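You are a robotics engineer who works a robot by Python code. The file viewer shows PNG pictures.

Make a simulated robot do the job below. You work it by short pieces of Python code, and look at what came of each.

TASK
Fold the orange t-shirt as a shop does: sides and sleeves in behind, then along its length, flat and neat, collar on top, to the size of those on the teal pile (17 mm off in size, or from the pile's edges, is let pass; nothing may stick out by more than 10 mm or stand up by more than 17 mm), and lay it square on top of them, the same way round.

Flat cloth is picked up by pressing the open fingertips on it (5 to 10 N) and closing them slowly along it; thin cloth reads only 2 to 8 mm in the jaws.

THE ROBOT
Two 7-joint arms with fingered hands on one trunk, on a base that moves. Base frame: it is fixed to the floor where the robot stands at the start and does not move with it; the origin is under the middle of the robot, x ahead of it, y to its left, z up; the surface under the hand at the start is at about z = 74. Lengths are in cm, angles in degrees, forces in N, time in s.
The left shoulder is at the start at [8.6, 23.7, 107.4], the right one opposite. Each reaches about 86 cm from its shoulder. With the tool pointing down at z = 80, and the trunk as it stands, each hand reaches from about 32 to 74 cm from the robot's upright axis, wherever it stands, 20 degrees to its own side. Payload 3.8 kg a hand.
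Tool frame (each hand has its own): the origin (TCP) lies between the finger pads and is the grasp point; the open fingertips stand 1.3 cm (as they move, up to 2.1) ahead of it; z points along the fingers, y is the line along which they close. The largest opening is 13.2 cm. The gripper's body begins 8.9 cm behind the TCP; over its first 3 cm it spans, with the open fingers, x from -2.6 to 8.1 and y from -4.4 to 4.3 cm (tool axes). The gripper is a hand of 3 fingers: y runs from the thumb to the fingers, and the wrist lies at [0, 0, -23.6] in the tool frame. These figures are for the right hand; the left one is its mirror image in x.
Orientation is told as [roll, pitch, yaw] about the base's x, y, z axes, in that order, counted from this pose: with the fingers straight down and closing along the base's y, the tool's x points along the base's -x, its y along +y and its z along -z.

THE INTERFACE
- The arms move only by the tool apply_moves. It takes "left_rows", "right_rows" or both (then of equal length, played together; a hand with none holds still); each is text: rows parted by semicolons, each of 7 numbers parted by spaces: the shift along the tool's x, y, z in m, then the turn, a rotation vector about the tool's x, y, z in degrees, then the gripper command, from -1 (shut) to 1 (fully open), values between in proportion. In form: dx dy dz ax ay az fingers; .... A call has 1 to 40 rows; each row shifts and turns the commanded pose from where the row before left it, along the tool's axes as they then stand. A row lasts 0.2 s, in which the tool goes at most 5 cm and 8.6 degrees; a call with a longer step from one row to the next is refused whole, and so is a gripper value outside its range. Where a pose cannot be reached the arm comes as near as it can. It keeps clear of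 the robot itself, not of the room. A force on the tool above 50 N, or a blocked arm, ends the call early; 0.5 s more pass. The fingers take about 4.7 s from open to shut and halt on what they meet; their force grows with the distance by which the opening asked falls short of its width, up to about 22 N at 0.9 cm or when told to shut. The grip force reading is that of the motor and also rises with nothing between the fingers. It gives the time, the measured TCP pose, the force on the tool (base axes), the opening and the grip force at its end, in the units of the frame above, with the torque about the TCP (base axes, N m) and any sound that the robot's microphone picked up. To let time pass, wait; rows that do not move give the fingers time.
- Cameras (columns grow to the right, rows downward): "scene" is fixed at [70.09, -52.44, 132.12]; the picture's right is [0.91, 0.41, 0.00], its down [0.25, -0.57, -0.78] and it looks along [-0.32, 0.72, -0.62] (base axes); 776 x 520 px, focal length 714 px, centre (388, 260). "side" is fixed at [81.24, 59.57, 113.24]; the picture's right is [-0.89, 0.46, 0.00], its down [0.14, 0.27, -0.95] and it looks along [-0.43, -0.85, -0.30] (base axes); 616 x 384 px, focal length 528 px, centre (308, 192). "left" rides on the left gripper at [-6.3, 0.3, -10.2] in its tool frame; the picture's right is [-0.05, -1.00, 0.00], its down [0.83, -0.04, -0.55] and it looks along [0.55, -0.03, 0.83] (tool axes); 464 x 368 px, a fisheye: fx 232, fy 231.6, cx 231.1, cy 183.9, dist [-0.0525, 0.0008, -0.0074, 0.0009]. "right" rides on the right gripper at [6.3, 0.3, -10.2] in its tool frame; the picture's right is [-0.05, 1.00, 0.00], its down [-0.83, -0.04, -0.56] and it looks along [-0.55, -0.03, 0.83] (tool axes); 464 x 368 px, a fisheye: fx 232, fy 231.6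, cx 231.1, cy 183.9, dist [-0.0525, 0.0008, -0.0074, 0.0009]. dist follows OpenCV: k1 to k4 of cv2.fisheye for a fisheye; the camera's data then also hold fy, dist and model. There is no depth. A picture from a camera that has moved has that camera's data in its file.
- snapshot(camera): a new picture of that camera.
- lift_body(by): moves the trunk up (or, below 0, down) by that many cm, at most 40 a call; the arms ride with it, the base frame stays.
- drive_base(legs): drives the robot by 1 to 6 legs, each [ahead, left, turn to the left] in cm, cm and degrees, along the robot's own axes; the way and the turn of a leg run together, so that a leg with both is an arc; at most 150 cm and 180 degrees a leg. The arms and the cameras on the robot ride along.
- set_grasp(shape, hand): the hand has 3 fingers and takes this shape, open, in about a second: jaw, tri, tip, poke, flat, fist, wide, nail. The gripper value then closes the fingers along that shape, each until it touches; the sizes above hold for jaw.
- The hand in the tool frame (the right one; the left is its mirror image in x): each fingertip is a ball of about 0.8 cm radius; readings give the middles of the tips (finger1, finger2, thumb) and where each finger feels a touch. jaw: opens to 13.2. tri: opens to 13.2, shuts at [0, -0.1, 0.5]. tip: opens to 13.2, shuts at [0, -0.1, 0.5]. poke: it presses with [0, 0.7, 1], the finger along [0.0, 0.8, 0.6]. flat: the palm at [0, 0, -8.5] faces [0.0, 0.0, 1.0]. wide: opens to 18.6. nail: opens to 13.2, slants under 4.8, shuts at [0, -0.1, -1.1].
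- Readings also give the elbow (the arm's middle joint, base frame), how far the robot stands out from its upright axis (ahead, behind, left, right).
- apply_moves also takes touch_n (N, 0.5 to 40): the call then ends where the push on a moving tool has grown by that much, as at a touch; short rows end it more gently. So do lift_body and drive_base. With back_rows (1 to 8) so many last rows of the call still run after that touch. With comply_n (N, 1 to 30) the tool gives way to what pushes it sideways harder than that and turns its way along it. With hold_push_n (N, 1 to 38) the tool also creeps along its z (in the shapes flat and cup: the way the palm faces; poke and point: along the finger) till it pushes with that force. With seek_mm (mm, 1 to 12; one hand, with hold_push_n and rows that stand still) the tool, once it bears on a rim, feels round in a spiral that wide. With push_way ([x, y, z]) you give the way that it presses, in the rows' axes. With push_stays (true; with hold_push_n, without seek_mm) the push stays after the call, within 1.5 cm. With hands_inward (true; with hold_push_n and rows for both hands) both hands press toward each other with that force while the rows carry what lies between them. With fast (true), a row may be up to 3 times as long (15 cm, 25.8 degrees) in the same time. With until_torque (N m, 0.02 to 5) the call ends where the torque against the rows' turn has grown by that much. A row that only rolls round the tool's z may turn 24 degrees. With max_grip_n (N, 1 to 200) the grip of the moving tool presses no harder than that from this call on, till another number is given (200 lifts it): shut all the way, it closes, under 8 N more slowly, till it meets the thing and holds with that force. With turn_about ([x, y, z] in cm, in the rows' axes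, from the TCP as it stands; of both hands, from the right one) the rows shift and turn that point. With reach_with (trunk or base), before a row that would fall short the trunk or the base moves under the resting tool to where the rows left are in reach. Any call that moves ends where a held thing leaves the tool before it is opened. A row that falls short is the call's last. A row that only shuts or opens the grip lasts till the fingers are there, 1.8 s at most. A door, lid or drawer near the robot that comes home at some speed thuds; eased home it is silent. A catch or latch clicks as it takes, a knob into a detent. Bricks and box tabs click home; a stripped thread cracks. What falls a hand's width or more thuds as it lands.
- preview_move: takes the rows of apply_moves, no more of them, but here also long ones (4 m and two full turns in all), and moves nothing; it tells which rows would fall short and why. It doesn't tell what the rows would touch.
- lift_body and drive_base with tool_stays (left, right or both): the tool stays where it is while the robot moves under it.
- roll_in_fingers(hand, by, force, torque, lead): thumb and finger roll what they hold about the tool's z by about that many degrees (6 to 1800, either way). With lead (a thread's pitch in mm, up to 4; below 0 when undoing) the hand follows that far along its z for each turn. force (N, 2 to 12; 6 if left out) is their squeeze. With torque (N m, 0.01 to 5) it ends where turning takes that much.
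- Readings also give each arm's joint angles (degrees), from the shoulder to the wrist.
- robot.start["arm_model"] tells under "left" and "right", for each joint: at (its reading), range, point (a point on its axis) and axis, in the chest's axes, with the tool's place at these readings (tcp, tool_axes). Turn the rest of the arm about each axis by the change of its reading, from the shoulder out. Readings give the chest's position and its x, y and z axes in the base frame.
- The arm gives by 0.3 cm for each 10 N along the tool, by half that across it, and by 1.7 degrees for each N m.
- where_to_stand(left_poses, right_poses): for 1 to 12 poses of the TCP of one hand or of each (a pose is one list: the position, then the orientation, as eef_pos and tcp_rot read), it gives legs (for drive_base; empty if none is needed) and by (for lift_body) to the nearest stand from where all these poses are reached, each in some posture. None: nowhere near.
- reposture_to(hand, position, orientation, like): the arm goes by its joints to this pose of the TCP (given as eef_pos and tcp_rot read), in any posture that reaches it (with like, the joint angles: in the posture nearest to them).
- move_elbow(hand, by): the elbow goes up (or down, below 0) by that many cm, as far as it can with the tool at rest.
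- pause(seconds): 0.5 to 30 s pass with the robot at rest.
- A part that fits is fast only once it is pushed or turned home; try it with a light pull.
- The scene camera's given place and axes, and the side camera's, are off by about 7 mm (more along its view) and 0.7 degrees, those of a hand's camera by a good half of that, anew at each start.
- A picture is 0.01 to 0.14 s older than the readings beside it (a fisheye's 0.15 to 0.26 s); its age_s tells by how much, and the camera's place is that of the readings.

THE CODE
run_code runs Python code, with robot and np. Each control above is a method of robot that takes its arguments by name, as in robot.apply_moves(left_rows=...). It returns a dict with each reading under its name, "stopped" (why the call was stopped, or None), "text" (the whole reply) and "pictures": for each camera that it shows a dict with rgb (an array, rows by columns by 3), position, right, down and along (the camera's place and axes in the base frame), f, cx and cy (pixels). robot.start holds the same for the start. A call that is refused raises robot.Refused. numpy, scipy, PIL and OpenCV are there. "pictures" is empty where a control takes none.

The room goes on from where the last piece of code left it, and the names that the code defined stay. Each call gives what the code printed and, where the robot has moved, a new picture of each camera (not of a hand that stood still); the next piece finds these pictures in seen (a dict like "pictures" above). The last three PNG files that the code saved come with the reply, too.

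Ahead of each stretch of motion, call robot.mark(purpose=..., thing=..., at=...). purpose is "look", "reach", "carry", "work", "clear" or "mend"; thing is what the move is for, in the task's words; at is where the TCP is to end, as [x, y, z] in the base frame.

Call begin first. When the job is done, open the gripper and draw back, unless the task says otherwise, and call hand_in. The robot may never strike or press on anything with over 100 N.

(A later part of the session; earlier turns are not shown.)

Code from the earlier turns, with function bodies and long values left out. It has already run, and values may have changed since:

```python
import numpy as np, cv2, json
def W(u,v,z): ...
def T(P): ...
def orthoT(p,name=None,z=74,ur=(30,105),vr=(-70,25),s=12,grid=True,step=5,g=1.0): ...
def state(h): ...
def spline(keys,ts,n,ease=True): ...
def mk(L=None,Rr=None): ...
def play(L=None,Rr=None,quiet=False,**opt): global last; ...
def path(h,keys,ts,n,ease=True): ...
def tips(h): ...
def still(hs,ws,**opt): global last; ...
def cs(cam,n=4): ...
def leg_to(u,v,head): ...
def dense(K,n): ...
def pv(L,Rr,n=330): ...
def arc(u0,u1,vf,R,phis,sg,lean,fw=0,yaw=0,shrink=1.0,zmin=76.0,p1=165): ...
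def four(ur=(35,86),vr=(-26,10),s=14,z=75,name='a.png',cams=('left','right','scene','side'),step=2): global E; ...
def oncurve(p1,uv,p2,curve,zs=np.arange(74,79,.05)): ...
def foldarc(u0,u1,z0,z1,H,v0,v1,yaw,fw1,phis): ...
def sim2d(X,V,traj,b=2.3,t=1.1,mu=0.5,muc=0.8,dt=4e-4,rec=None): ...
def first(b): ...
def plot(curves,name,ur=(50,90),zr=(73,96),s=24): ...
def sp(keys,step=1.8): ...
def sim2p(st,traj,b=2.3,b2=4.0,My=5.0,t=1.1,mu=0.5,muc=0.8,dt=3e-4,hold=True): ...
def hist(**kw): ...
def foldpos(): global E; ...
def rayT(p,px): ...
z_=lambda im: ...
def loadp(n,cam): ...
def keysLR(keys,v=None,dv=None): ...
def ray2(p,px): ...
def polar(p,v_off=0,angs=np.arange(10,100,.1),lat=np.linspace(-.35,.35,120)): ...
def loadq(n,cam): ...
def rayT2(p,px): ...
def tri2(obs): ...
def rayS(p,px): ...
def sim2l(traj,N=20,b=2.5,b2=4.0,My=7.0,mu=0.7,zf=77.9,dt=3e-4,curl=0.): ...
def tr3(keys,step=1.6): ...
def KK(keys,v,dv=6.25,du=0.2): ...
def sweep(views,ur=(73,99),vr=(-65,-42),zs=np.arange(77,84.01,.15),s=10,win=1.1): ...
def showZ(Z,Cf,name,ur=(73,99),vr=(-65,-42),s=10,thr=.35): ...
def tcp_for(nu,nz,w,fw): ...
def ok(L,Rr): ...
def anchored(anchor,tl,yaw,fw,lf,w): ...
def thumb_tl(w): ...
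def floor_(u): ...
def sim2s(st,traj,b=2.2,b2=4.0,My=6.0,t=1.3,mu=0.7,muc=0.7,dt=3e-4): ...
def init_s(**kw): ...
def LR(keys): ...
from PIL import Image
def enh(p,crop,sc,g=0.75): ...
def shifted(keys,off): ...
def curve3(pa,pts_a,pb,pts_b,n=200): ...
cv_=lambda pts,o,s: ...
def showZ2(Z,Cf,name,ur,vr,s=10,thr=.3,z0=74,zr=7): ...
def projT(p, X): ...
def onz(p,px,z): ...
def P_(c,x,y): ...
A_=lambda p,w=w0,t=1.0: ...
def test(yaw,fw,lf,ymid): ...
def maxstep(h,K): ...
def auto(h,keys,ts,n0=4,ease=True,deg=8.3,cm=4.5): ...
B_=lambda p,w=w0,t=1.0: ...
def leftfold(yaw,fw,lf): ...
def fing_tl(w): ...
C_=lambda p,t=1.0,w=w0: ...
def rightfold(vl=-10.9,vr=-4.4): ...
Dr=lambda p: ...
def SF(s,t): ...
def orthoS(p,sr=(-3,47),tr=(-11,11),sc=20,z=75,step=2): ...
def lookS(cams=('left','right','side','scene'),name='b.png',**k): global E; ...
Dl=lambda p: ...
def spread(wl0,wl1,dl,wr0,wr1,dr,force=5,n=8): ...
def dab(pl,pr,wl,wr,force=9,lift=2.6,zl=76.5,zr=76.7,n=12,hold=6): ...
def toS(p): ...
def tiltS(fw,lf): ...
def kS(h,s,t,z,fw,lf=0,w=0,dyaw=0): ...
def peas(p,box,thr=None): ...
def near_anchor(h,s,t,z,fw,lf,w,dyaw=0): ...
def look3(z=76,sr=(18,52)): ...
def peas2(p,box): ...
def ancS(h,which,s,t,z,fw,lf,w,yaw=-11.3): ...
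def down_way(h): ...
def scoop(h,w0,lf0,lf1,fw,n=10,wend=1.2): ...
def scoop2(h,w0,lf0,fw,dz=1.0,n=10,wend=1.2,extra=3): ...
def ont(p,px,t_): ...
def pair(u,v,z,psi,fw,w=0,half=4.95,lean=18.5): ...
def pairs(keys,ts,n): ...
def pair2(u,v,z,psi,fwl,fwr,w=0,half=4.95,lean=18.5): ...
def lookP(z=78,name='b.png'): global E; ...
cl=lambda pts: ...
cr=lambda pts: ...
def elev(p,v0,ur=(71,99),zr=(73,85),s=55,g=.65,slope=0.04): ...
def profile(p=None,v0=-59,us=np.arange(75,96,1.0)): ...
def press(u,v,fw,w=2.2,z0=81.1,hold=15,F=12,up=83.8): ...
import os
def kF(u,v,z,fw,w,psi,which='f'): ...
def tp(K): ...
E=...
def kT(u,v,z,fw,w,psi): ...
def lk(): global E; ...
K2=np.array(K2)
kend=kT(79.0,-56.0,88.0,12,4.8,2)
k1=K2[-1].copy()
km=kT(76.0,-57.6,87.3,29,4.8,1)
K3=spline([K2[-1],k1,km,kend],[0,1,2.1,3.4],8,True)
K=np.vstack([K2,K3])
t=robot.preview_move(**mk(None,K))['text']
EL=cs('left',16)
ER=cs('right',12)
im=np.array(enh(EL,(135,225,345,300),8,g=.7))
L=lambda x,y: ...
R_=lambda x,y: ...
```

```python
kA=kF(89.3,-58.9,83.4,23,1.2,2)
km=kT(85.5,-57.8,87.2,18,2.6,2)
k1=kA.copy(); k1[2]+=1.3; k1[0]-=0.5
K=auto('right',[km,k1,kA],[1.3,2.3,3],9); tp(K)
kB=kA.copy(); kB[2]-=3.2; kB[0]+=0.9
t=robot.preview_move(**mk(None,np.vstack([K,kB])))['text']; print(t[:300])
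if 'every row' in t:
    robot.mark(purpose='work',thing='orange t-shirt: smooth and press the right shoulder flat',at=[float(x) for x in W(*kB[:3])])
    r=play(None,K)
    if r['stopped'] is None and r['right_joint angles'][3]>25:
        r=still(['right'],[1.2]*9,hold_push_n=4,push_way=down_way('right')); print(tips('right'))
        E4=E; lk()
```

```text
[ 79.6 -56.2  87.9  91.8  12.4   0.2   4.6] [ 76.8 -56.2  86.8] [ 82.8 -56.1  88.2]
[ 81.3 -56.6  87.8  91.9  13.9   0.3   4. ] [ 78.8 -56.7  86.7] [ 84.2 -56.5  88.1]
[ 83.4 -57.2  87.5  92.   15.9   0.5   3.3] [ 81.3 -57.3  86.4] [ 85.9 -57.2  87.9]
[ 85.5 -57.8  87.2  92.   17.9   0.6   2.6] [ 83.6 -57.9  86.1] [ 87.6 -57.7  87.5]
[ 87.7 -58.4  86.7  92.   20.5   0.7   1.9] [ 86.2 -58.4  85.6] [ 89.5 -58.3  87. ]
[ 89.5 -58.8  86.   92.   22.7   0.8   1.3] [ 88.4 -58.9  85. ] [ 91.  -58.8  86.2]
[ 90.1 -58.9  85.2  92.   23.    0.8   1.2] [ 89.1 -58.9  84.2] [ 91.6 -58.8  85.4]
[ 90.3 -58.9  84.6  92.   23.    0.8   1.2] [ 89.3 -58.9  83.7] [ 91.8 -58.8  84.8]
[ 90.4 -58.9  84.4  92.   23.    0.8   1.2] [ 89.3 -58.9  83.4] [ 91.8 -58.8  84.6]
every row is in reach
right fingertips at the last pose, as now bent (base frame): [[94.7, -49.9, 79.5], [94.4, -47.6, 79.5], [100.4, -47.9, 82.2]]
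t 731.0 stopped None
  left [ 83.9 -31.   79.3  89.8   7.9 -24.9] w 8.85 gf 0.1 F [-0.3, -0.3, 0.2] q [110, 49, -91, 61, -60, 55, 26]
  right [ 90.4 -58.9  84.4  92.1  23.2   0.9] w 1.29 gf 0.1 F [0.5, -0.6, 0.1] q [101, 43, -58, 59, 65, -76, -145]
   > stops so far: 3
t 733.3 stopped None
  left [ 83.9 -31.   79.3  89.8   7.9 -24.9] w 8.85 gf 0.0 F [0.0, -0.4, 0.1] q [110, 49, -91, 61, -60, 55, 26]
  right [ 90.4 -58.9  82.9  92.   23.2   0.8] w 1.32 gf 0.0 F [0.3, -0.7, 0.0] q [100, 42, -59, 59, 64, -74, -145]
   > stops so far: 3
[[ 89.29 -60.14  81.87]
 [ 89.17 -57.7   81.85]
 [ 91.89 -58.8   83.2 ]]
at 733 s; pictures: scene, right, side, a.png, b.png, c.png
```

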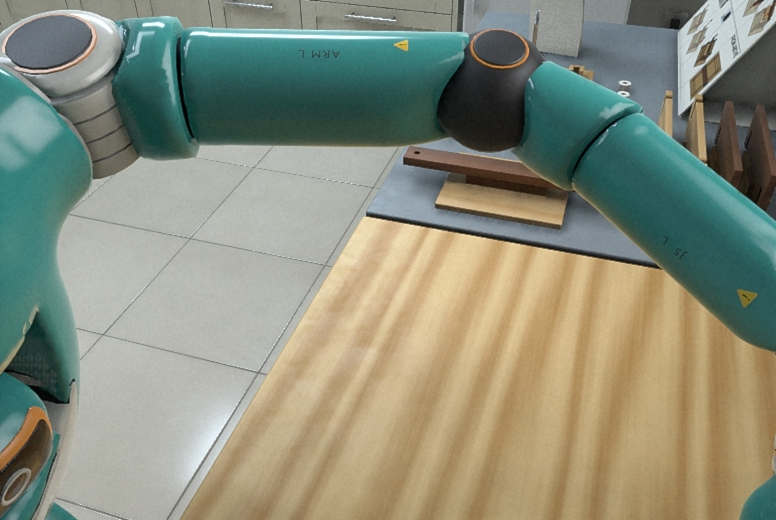

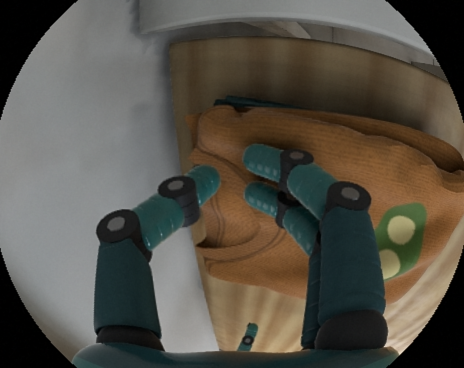

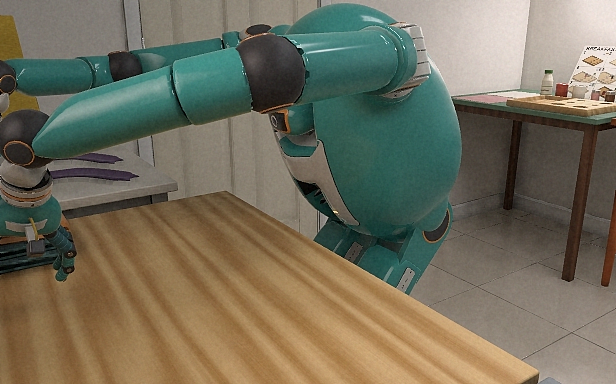

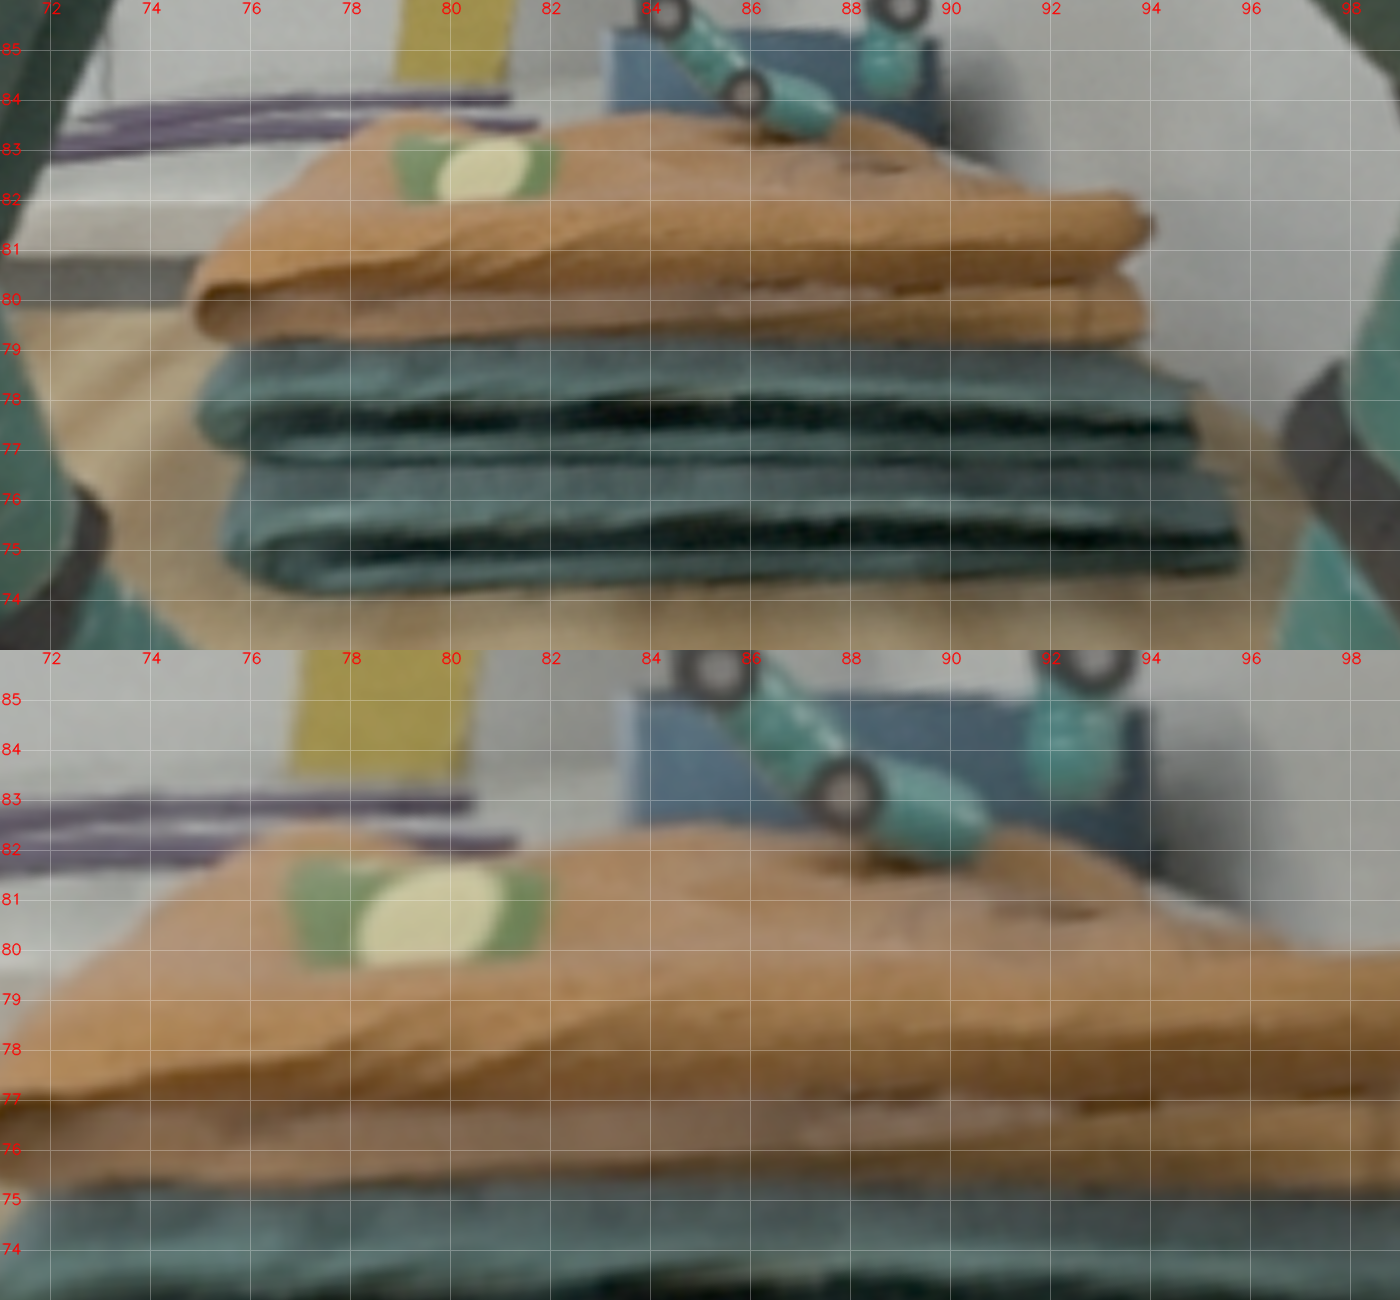

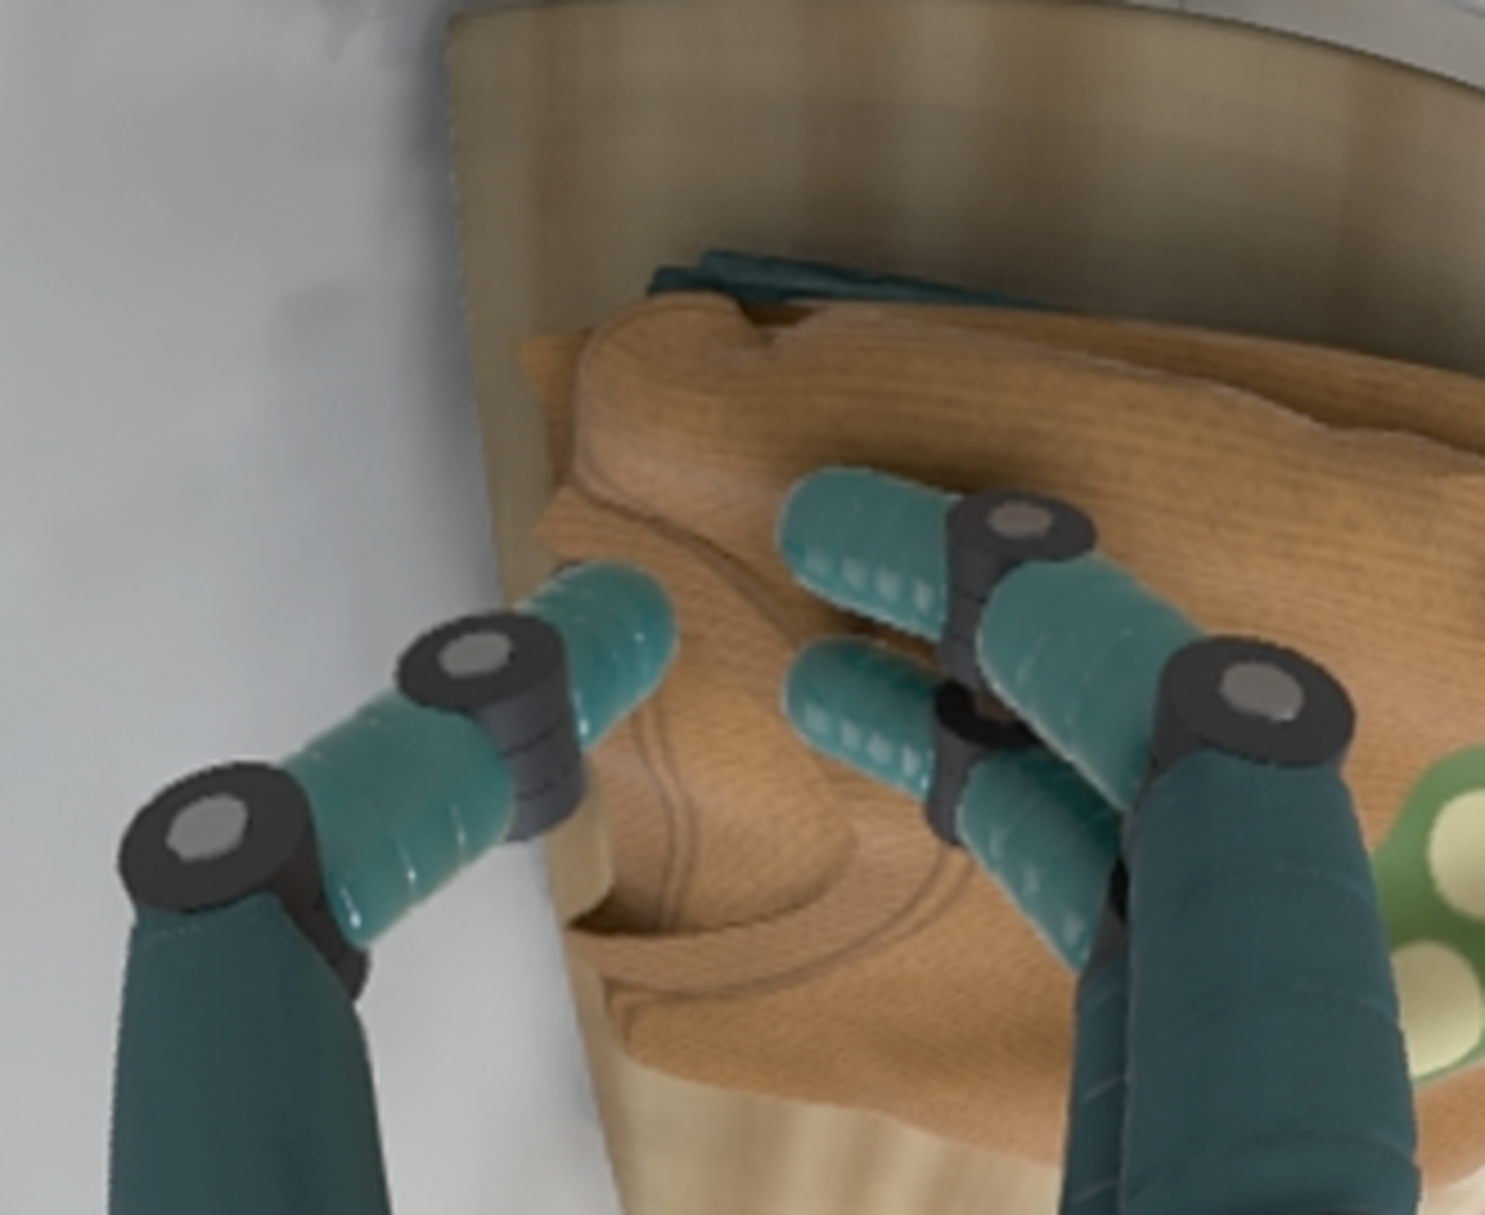

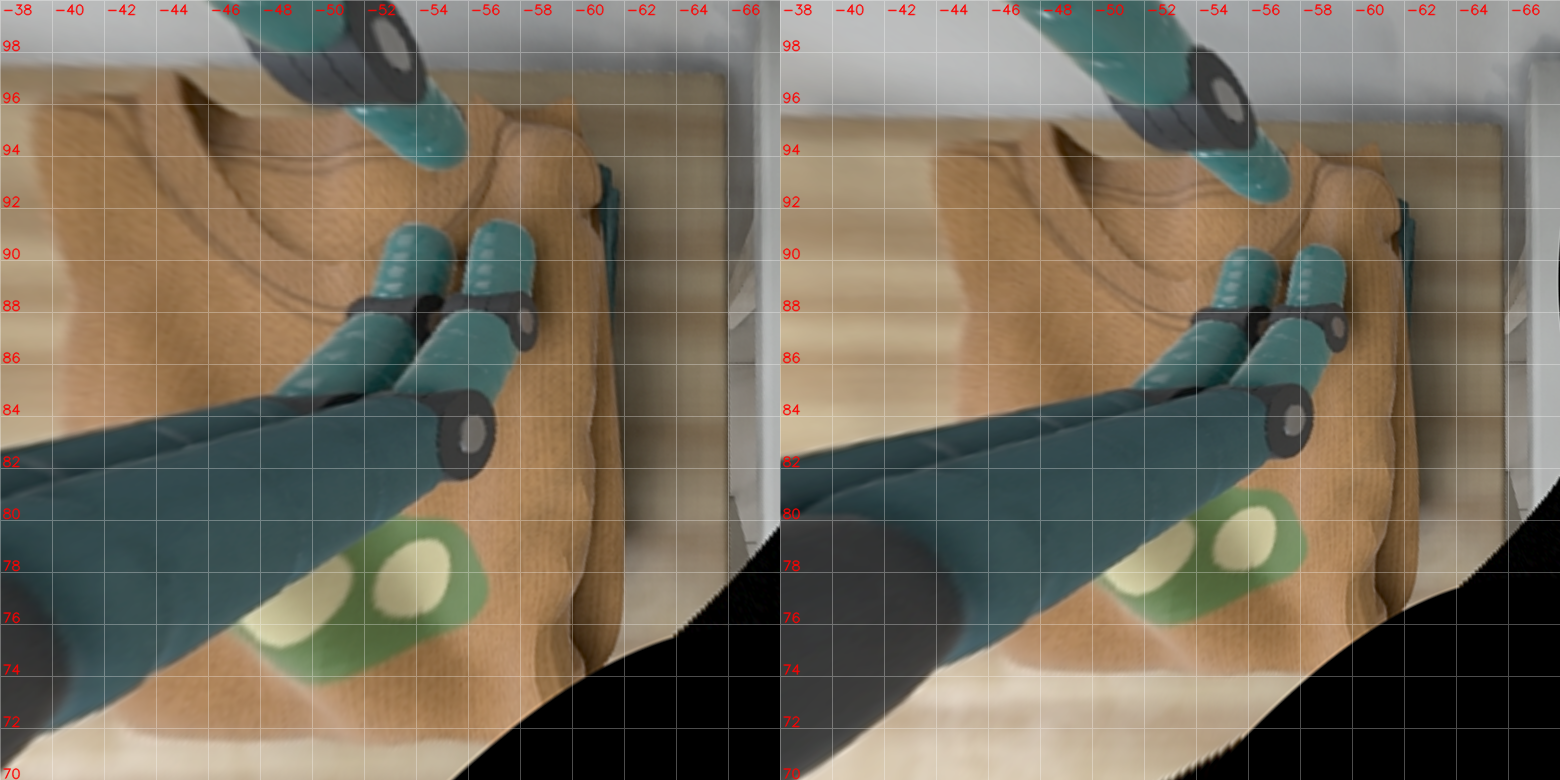

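```python
ER2=cs('right',12)
Image.fromarray(np.hstack([np.array(enh(ER,(90,55,150,125),12,g=.6)),np.array(enh(ER2,(175,85,245,155),12,g=.6))])).save('a.png')
B=lambda x,y:(x/4.5+70-.5,y/4.5+40-.5)
print('corner',tri2([(ER,B(128,203)),(ER2,B(517,340))]))
print('right collar tip',tri2([(ER,B(141,325)),(ER2,B(531,533))]))
print('left collar tip',tri2([(ER,B(203,657)),(ER2,B(562,922))]))
print('shoulder seam/collar',tri2([(ER,B(158,285)),(ER2,B(576,478))]))
print('teal corner',[np.round(onz(ER2,B(655,270),z),1) for z in (77,77.5,78)])
```

```text
corner (array([ 95.8, -60.3,  78.6]), [0.11, 0.11])
right collar tip (array([ 95.3, -57.2,  79.5]), [0.15, 0.15])
left collar tip (array([ 95.6, -47.9,  80. ]), [0.14, 0.14])
shoulder seam/collar (array([ 94.6, -58.2,  79.2]), [0.06, 0.06])
teal corner [array([ 94.2, -61.1,  77. ]), array([ 93.9, -61.3,  77.5]), array([ 93.6, -61.4,  78. ])]
at 733 s; pictures: a.png
```

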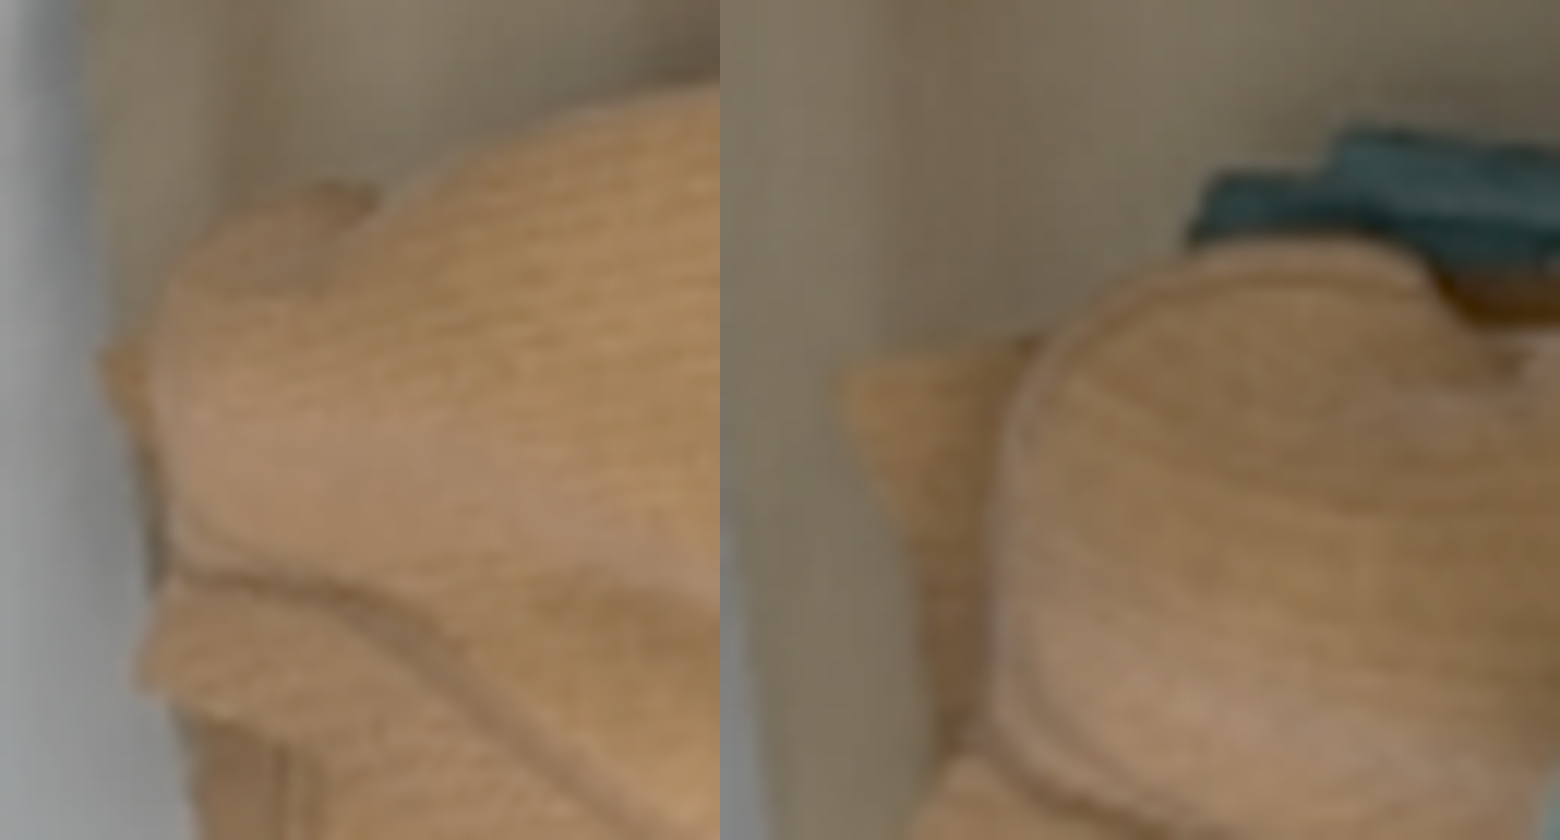

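```python
import json,glob,re
fs=sorted(glob.glob('pics/*_right.json'),key=lambda s:int(re.findall(r'(\d+)_',s)[0]))
print(len(fs)); print(open(fs[-1]).read()[:500])
seenp=[]; out=[]
for f in fs[-700:]:
    j=json.load(open(f)); p=np.round(T(np.array(j['position'])),0)
    if not seenp or np.abs(p-seenp[-1]).max()>0.9:
        seenp.append(p); out.append((f,p.tolist()))
for o in out[-45:]: print(o)
```

```text
1201
{"position": [93.0, -55.17, 92.2], "right": [-0.9159, -0.0827, -0.3927], "down": [-0.298, 0.7956, 0.5275], "along": [0.2687, 0.6002, -0.7534], "f": 232.0, "cx": 231.1, "cy": 183.9, "fy": 231.6, "dist": [-0.0525, 0.0008, -0.0074, 0.0009], "model": "fisheye", "age_s": 0.241}
('pics/2678_right.json', [39.0, -1.0, 91.0])
('pics/2713_right.json', [39.0, -1.0, 86.0])
('pics/2717_right.json', [41.0, -1.0, 86.0])
('pics/2725_right.json', [44.0, -2.0, 92.0])
('pics/2766_right.json', [59.0, -5.0, 96.0])
('pics/2799_right.json', [70.0, -7.0, 98.0])
('pics/2818_right.json', [74.0, -10.0, 91.0])
('pics/2869_right.json', [67.0, -6.0, 102.0])
('pics/2920_right.json', [72.0, -8.0, 95.0])
('pics/2939_right.json', [75.0, -9.0, 91.0])
('pics/2992_right.json', [77.0, -9.0, 89.0])
('pics/3011_right.json', [78.0, -9.0, 93.0])
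('pics/3062_right.json', [68.0, -15.0, 90.0])
('pics/3088_right.json', [59.0, -0.0, 89.0])
('pics/3114_right.json', [57.0, 0.0, 87.0])
('pics/3177_right.json', [58.0, -2.0, 86.0])
('pics/3212_right.json', [64.0, -12.0, 91.0])
('pics/3255_right.json', [63.0, -9.0, 86.0])
('pics/3296_right.json', [68.0, -15.0, 89.0])
('pics/3333_right.json', [68.0, -15.0, 86.0])
('pics/3342_right.json', [68.0, -15.0, 85.0])
('pics/3352_right.json', [68.0, -15.0, 86.0])
('pics/3361_right.json', [68.0, -16.0, 85.0])
('pics/3370_right.json', [67.0, -15.0, 88.0])
('pics/3457_right.json', [68.0, -16.0, 86.0])
('pics/3484_right.json', [68.0, -18.0, 85.0])
('pics/3504_right.json', [68.0, -15.0, 86.0])
('pics/3515_right.json', [68.0, -16.0, 85.0])
('pics/3536_right.json', [66.0, -15.0, 88.0])
('pics/3563_right.json', [55.0, -12.0, 104.0])
('pics/3595_right.json', [64.0, -50.0, 104.0])
('pics/3632_right.json', [70.0, -61.0, 101.0])
('pics/3665_right.json', [82.0, -61.0, 90.0])
('pics/3693_right.json', [83.0, -61.0, 89.0])
('pics/3759_right.json', [80.0, -65.0, 91.0])
('pics/3826_right.json', [83.0, -72.0, 93.0])
('pics/3875_right.json', [81.0, -65.0, 94.0])
('pics/3895_right.json', [85.0, -64.0, 94.0])
('pics/3951_right.json', [85.0, -61.0, 91.0])
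('pics/3994_right.json', [82.0, -61.0, 90.0])
('pics/4021_right.json', [72.0, -65.0, 93.0])
('pics/4048_right.json', [73.0, -67.0, 88.0])
('pics/4067_right.json', [67.0, -65.0, 88.0])
('pics/4086_right.json', [77.0, -62.0, 98.0])
('pics/4134_right.json', [86.0, -65.0, 92.0])
at 733 s; pictures: none, as the robot has not moved
```

```python
def avg(n,cam='right',k=6):
    p0=loadq(n,cam); ims=[]
    for m in range(n,n+40):
        if os.path.exists('pics/%03d_%s.json'%(m,cam)):
            p=loadq(m,cam)
            if np.abs(p['position']-p0['position']).max()<0.05: ims.append(p['rgb'].astype(float))
        if len(ims)>=k: break
    p0['rgb']=np.mean(ims,0).astype(np.uint8); return p0
ps=[avg(n) for n in (3632,3759,3826,3875,3895)]+[ER2]
ims=[orthoT(p,ur=(84,100),vr=(-66,-42),s=24,z=79.3,step=2,g=0.6) for p in ps]
Image.fromarray(np.vstack([np.hstack(ims[:3]),np.hstack(ims[3:])])).save('a.png')
```

```text
at 733 s; pictures: a.png
```

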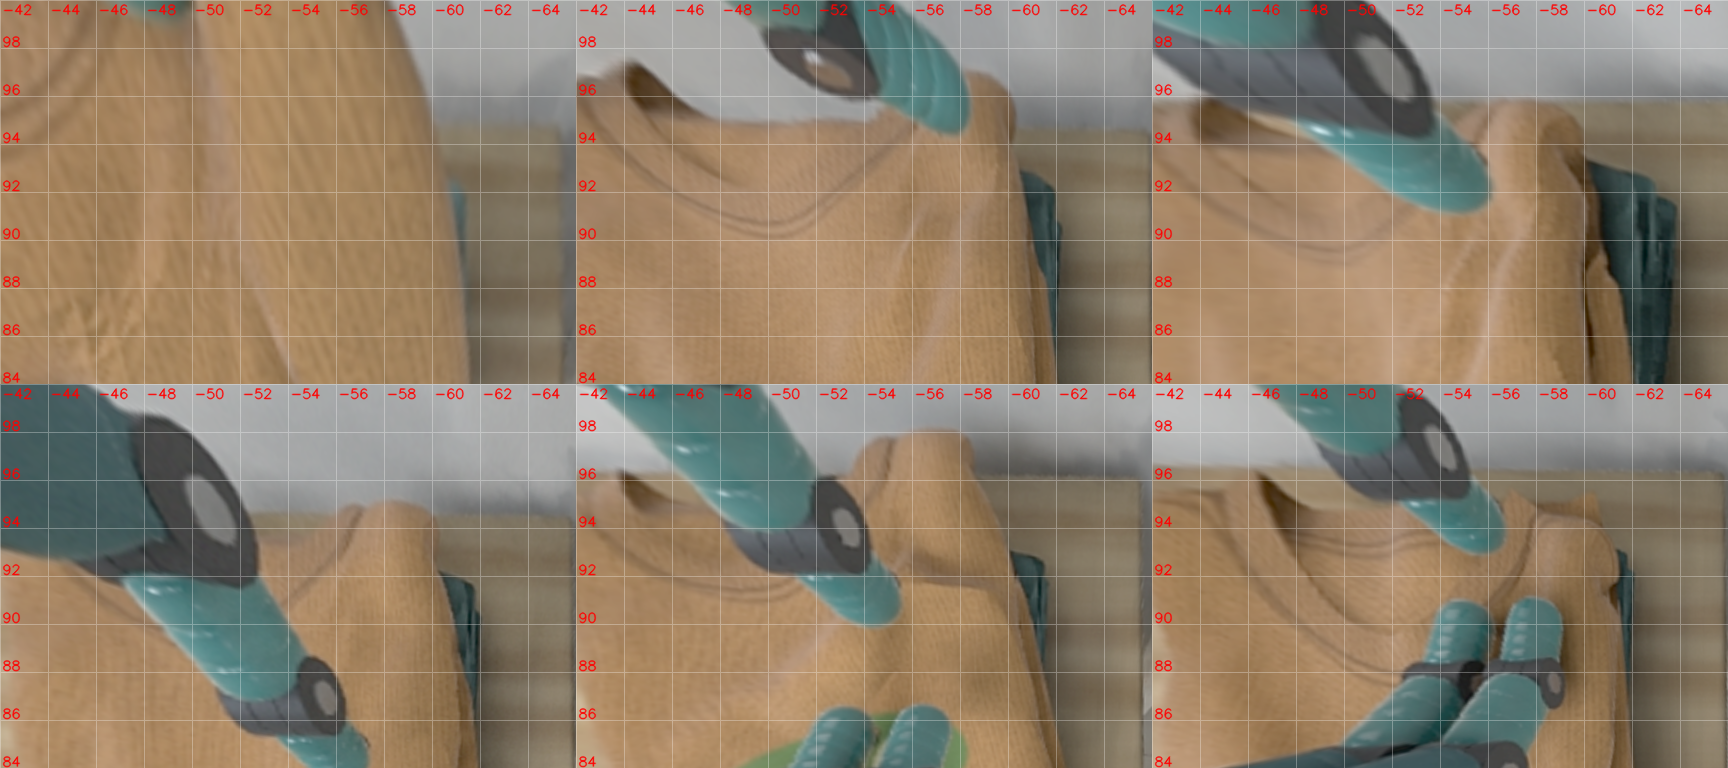

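```python
s=state('right')
k1=s.copy(); k1[2]-=0.8; k1[0]+=0.1
k2=s.copy(); k2[2]-=1.1; k2[0]+=0.9
K=path('right',[k1,k2],[1,2.3],7)
r=play(None,K); print(tips('right'))
lk(); ER3=cs('right',12)
Image.fromarray(np.hstack([orthoT(p,ur=(80,100),vr=(-66,-42),s=32,z=79.3,step=2,g=0.6) for p in (ER2,ER3)])).save('c.png')
```

```text
t 735.0 stopped None
  left [ 83.9 -31.   79.3  89.8   7.9 -24.9] w 8.85 gf 0.1 F [0.1, 0.0, 0.4] q [110, 49, -91, 61, -60, 55, 26]
  right [ 91.3 -58.8  81.8  92.1  23.2   0.9] w 1.32 gf 0.0 F [0.1, -0.8, 0.0] q [100, 40, -59, 54, 64, -73, -147]
   > stops so far: 3
[[ 90.21 -60.07  80.78]
 [ 90.08 -57.63  80.76]
 [ 92.81 -58.72  82.11]]
at 735 s; pictures: scene, right, side, a.png, b.png, c.png
```

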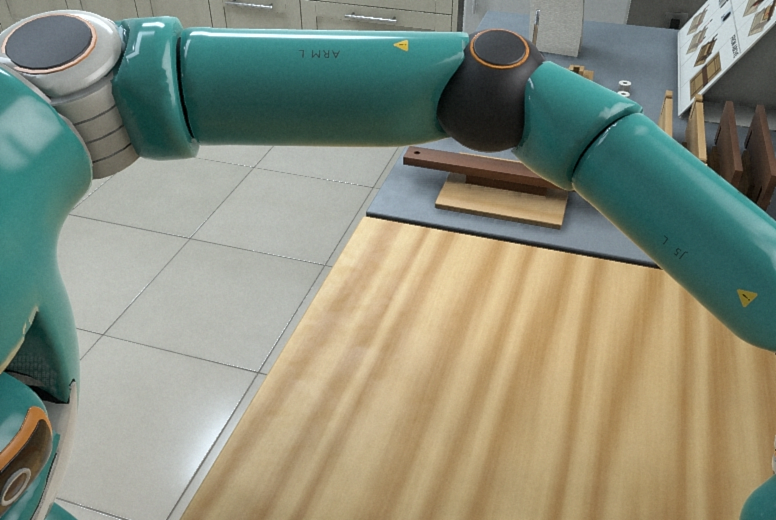

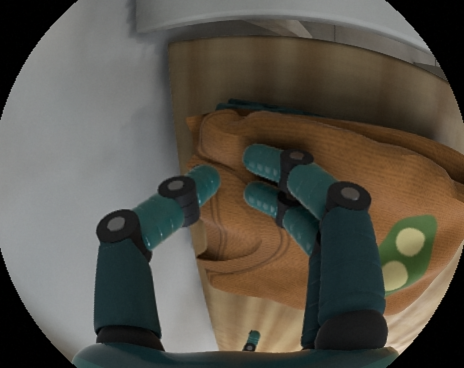

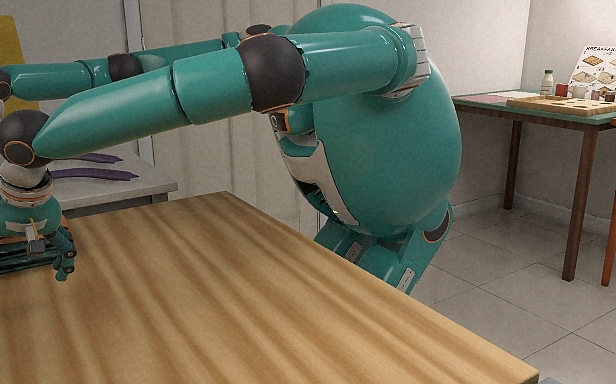

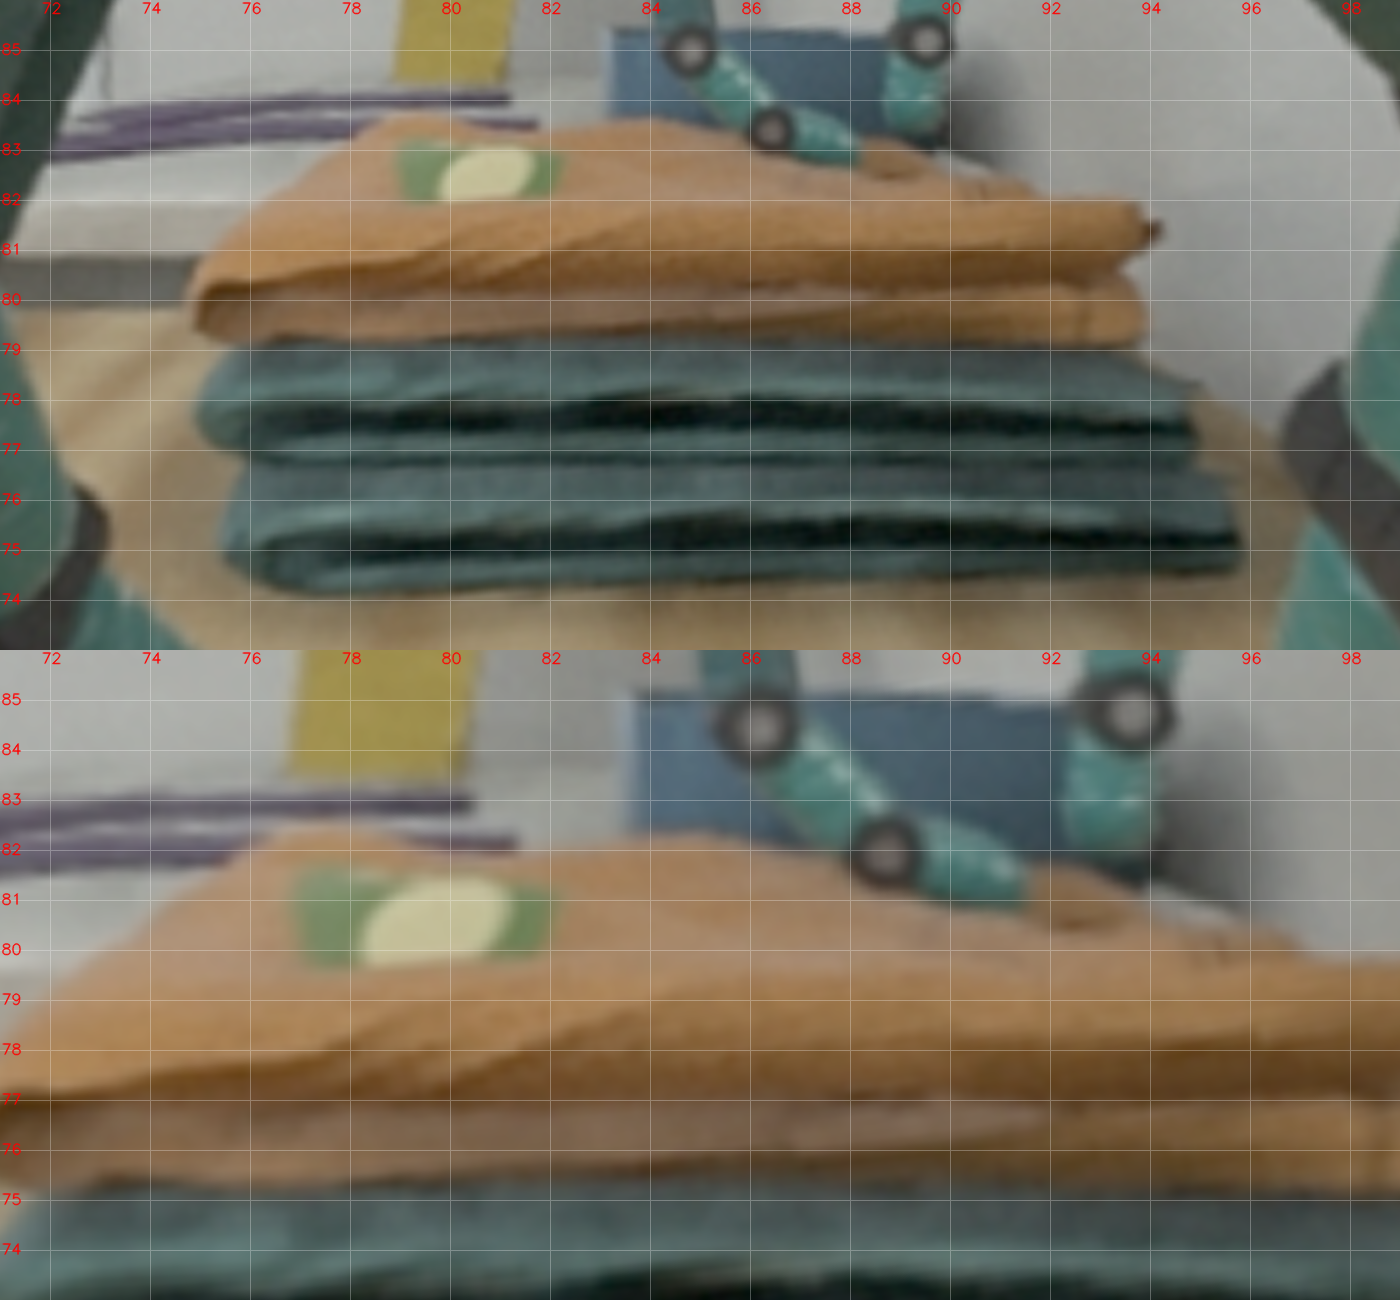

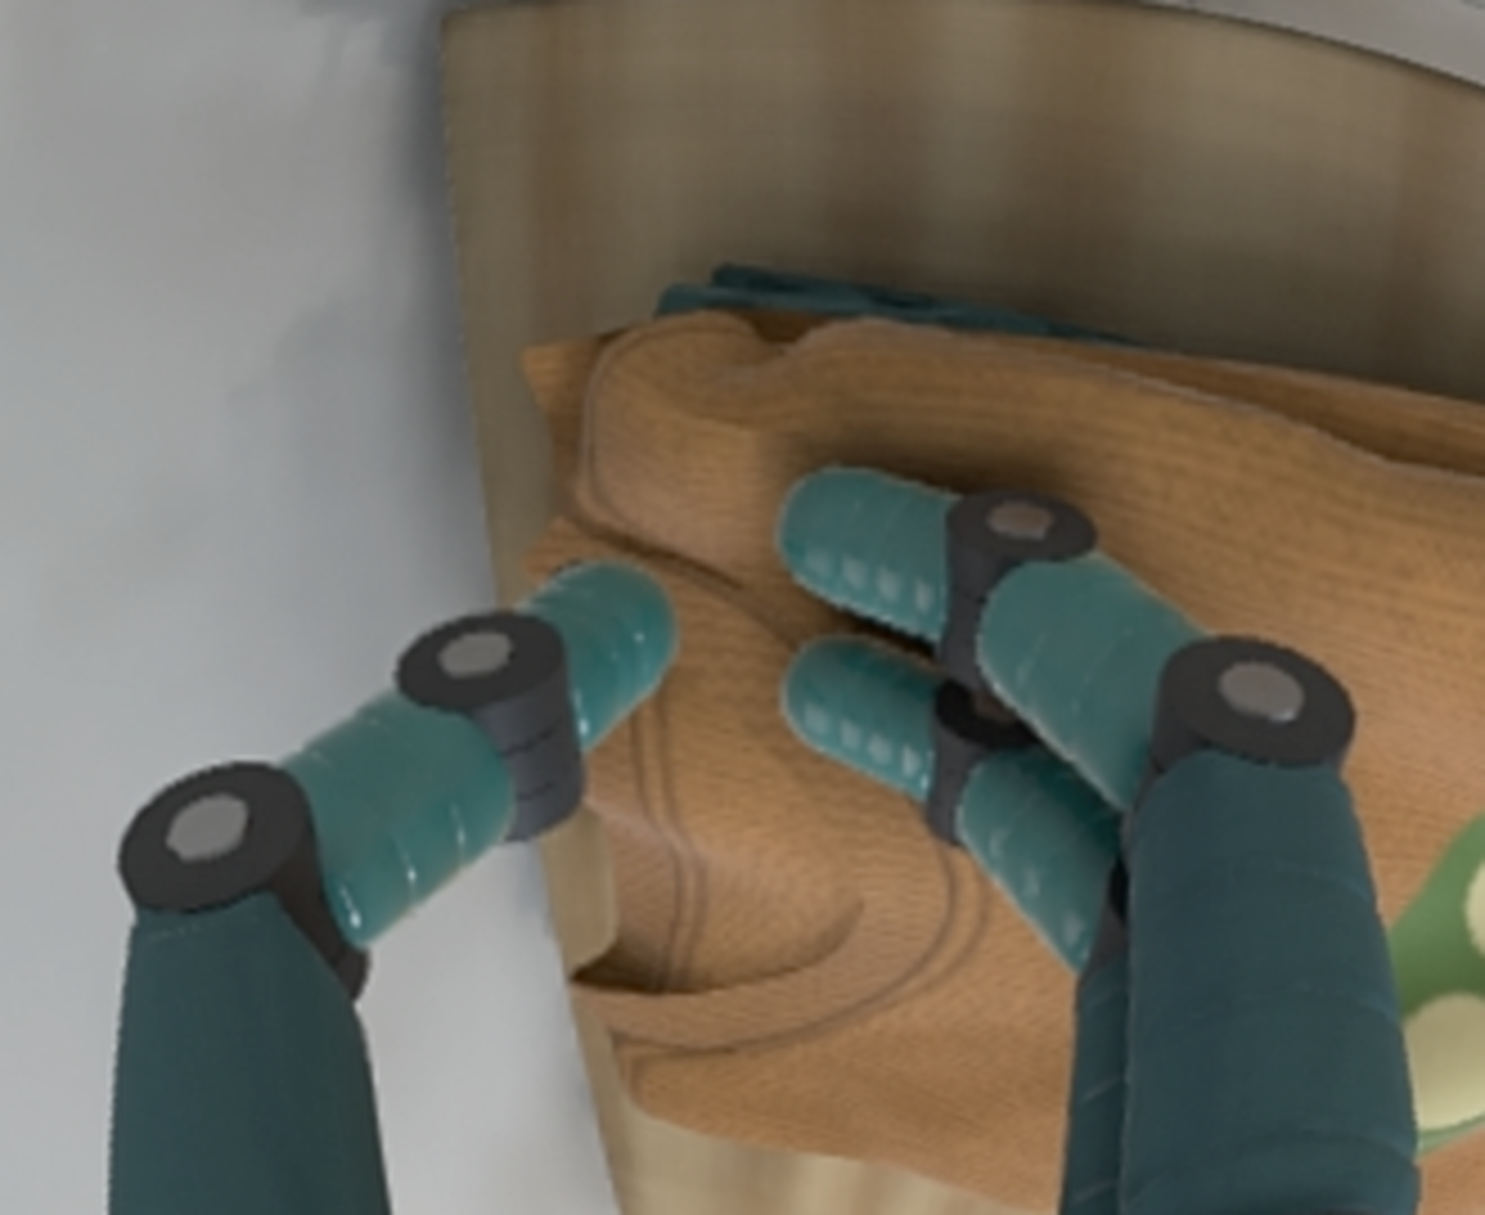

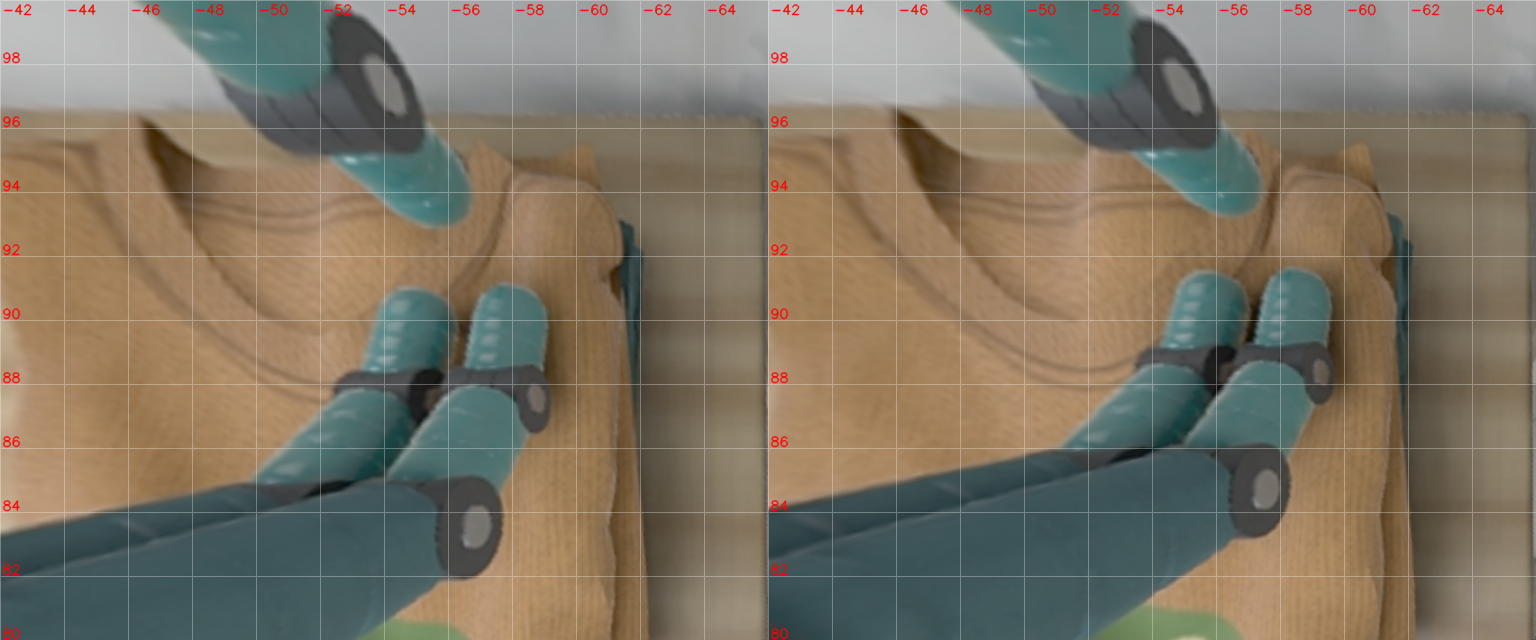

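```python
s=state('right')
K=[]
for f in [.25,.5,.75,1]+[1]*13:
    k=s.copy(); k[0]+=0.3*f; k[1]-=0.1*f; K.append(k)
r=play(None,np.array(K),hold_push_n=11,push_way=down_way('right')); print(tips('right'))
lk()
```

```text
t 738.6 stopped None
  left [ 83.9 -31.   79.4  89.8   8.  -24.9] w 8.85 gf 0.1 F [-0.2, -0.5, 0.1] q [110, 49, -91, 61, -60, 55, 26]
  right [ 91.6 -58.9  80.5  91.9  23.4   1.1] w 1.32 gf 0.0 F [-0.1, -1.9, 10.7] q [99, 39, -59, 52, 64, -71, -148]
   > stops so far: 3
[[ 90.49 -60.19  79.42]
 [ 90.56 -57.74  79.48]
 [ 93.09 -58.85  80.76]]
at 739 s; pictures: scene, right, side, a.png, b.png, c.png
```

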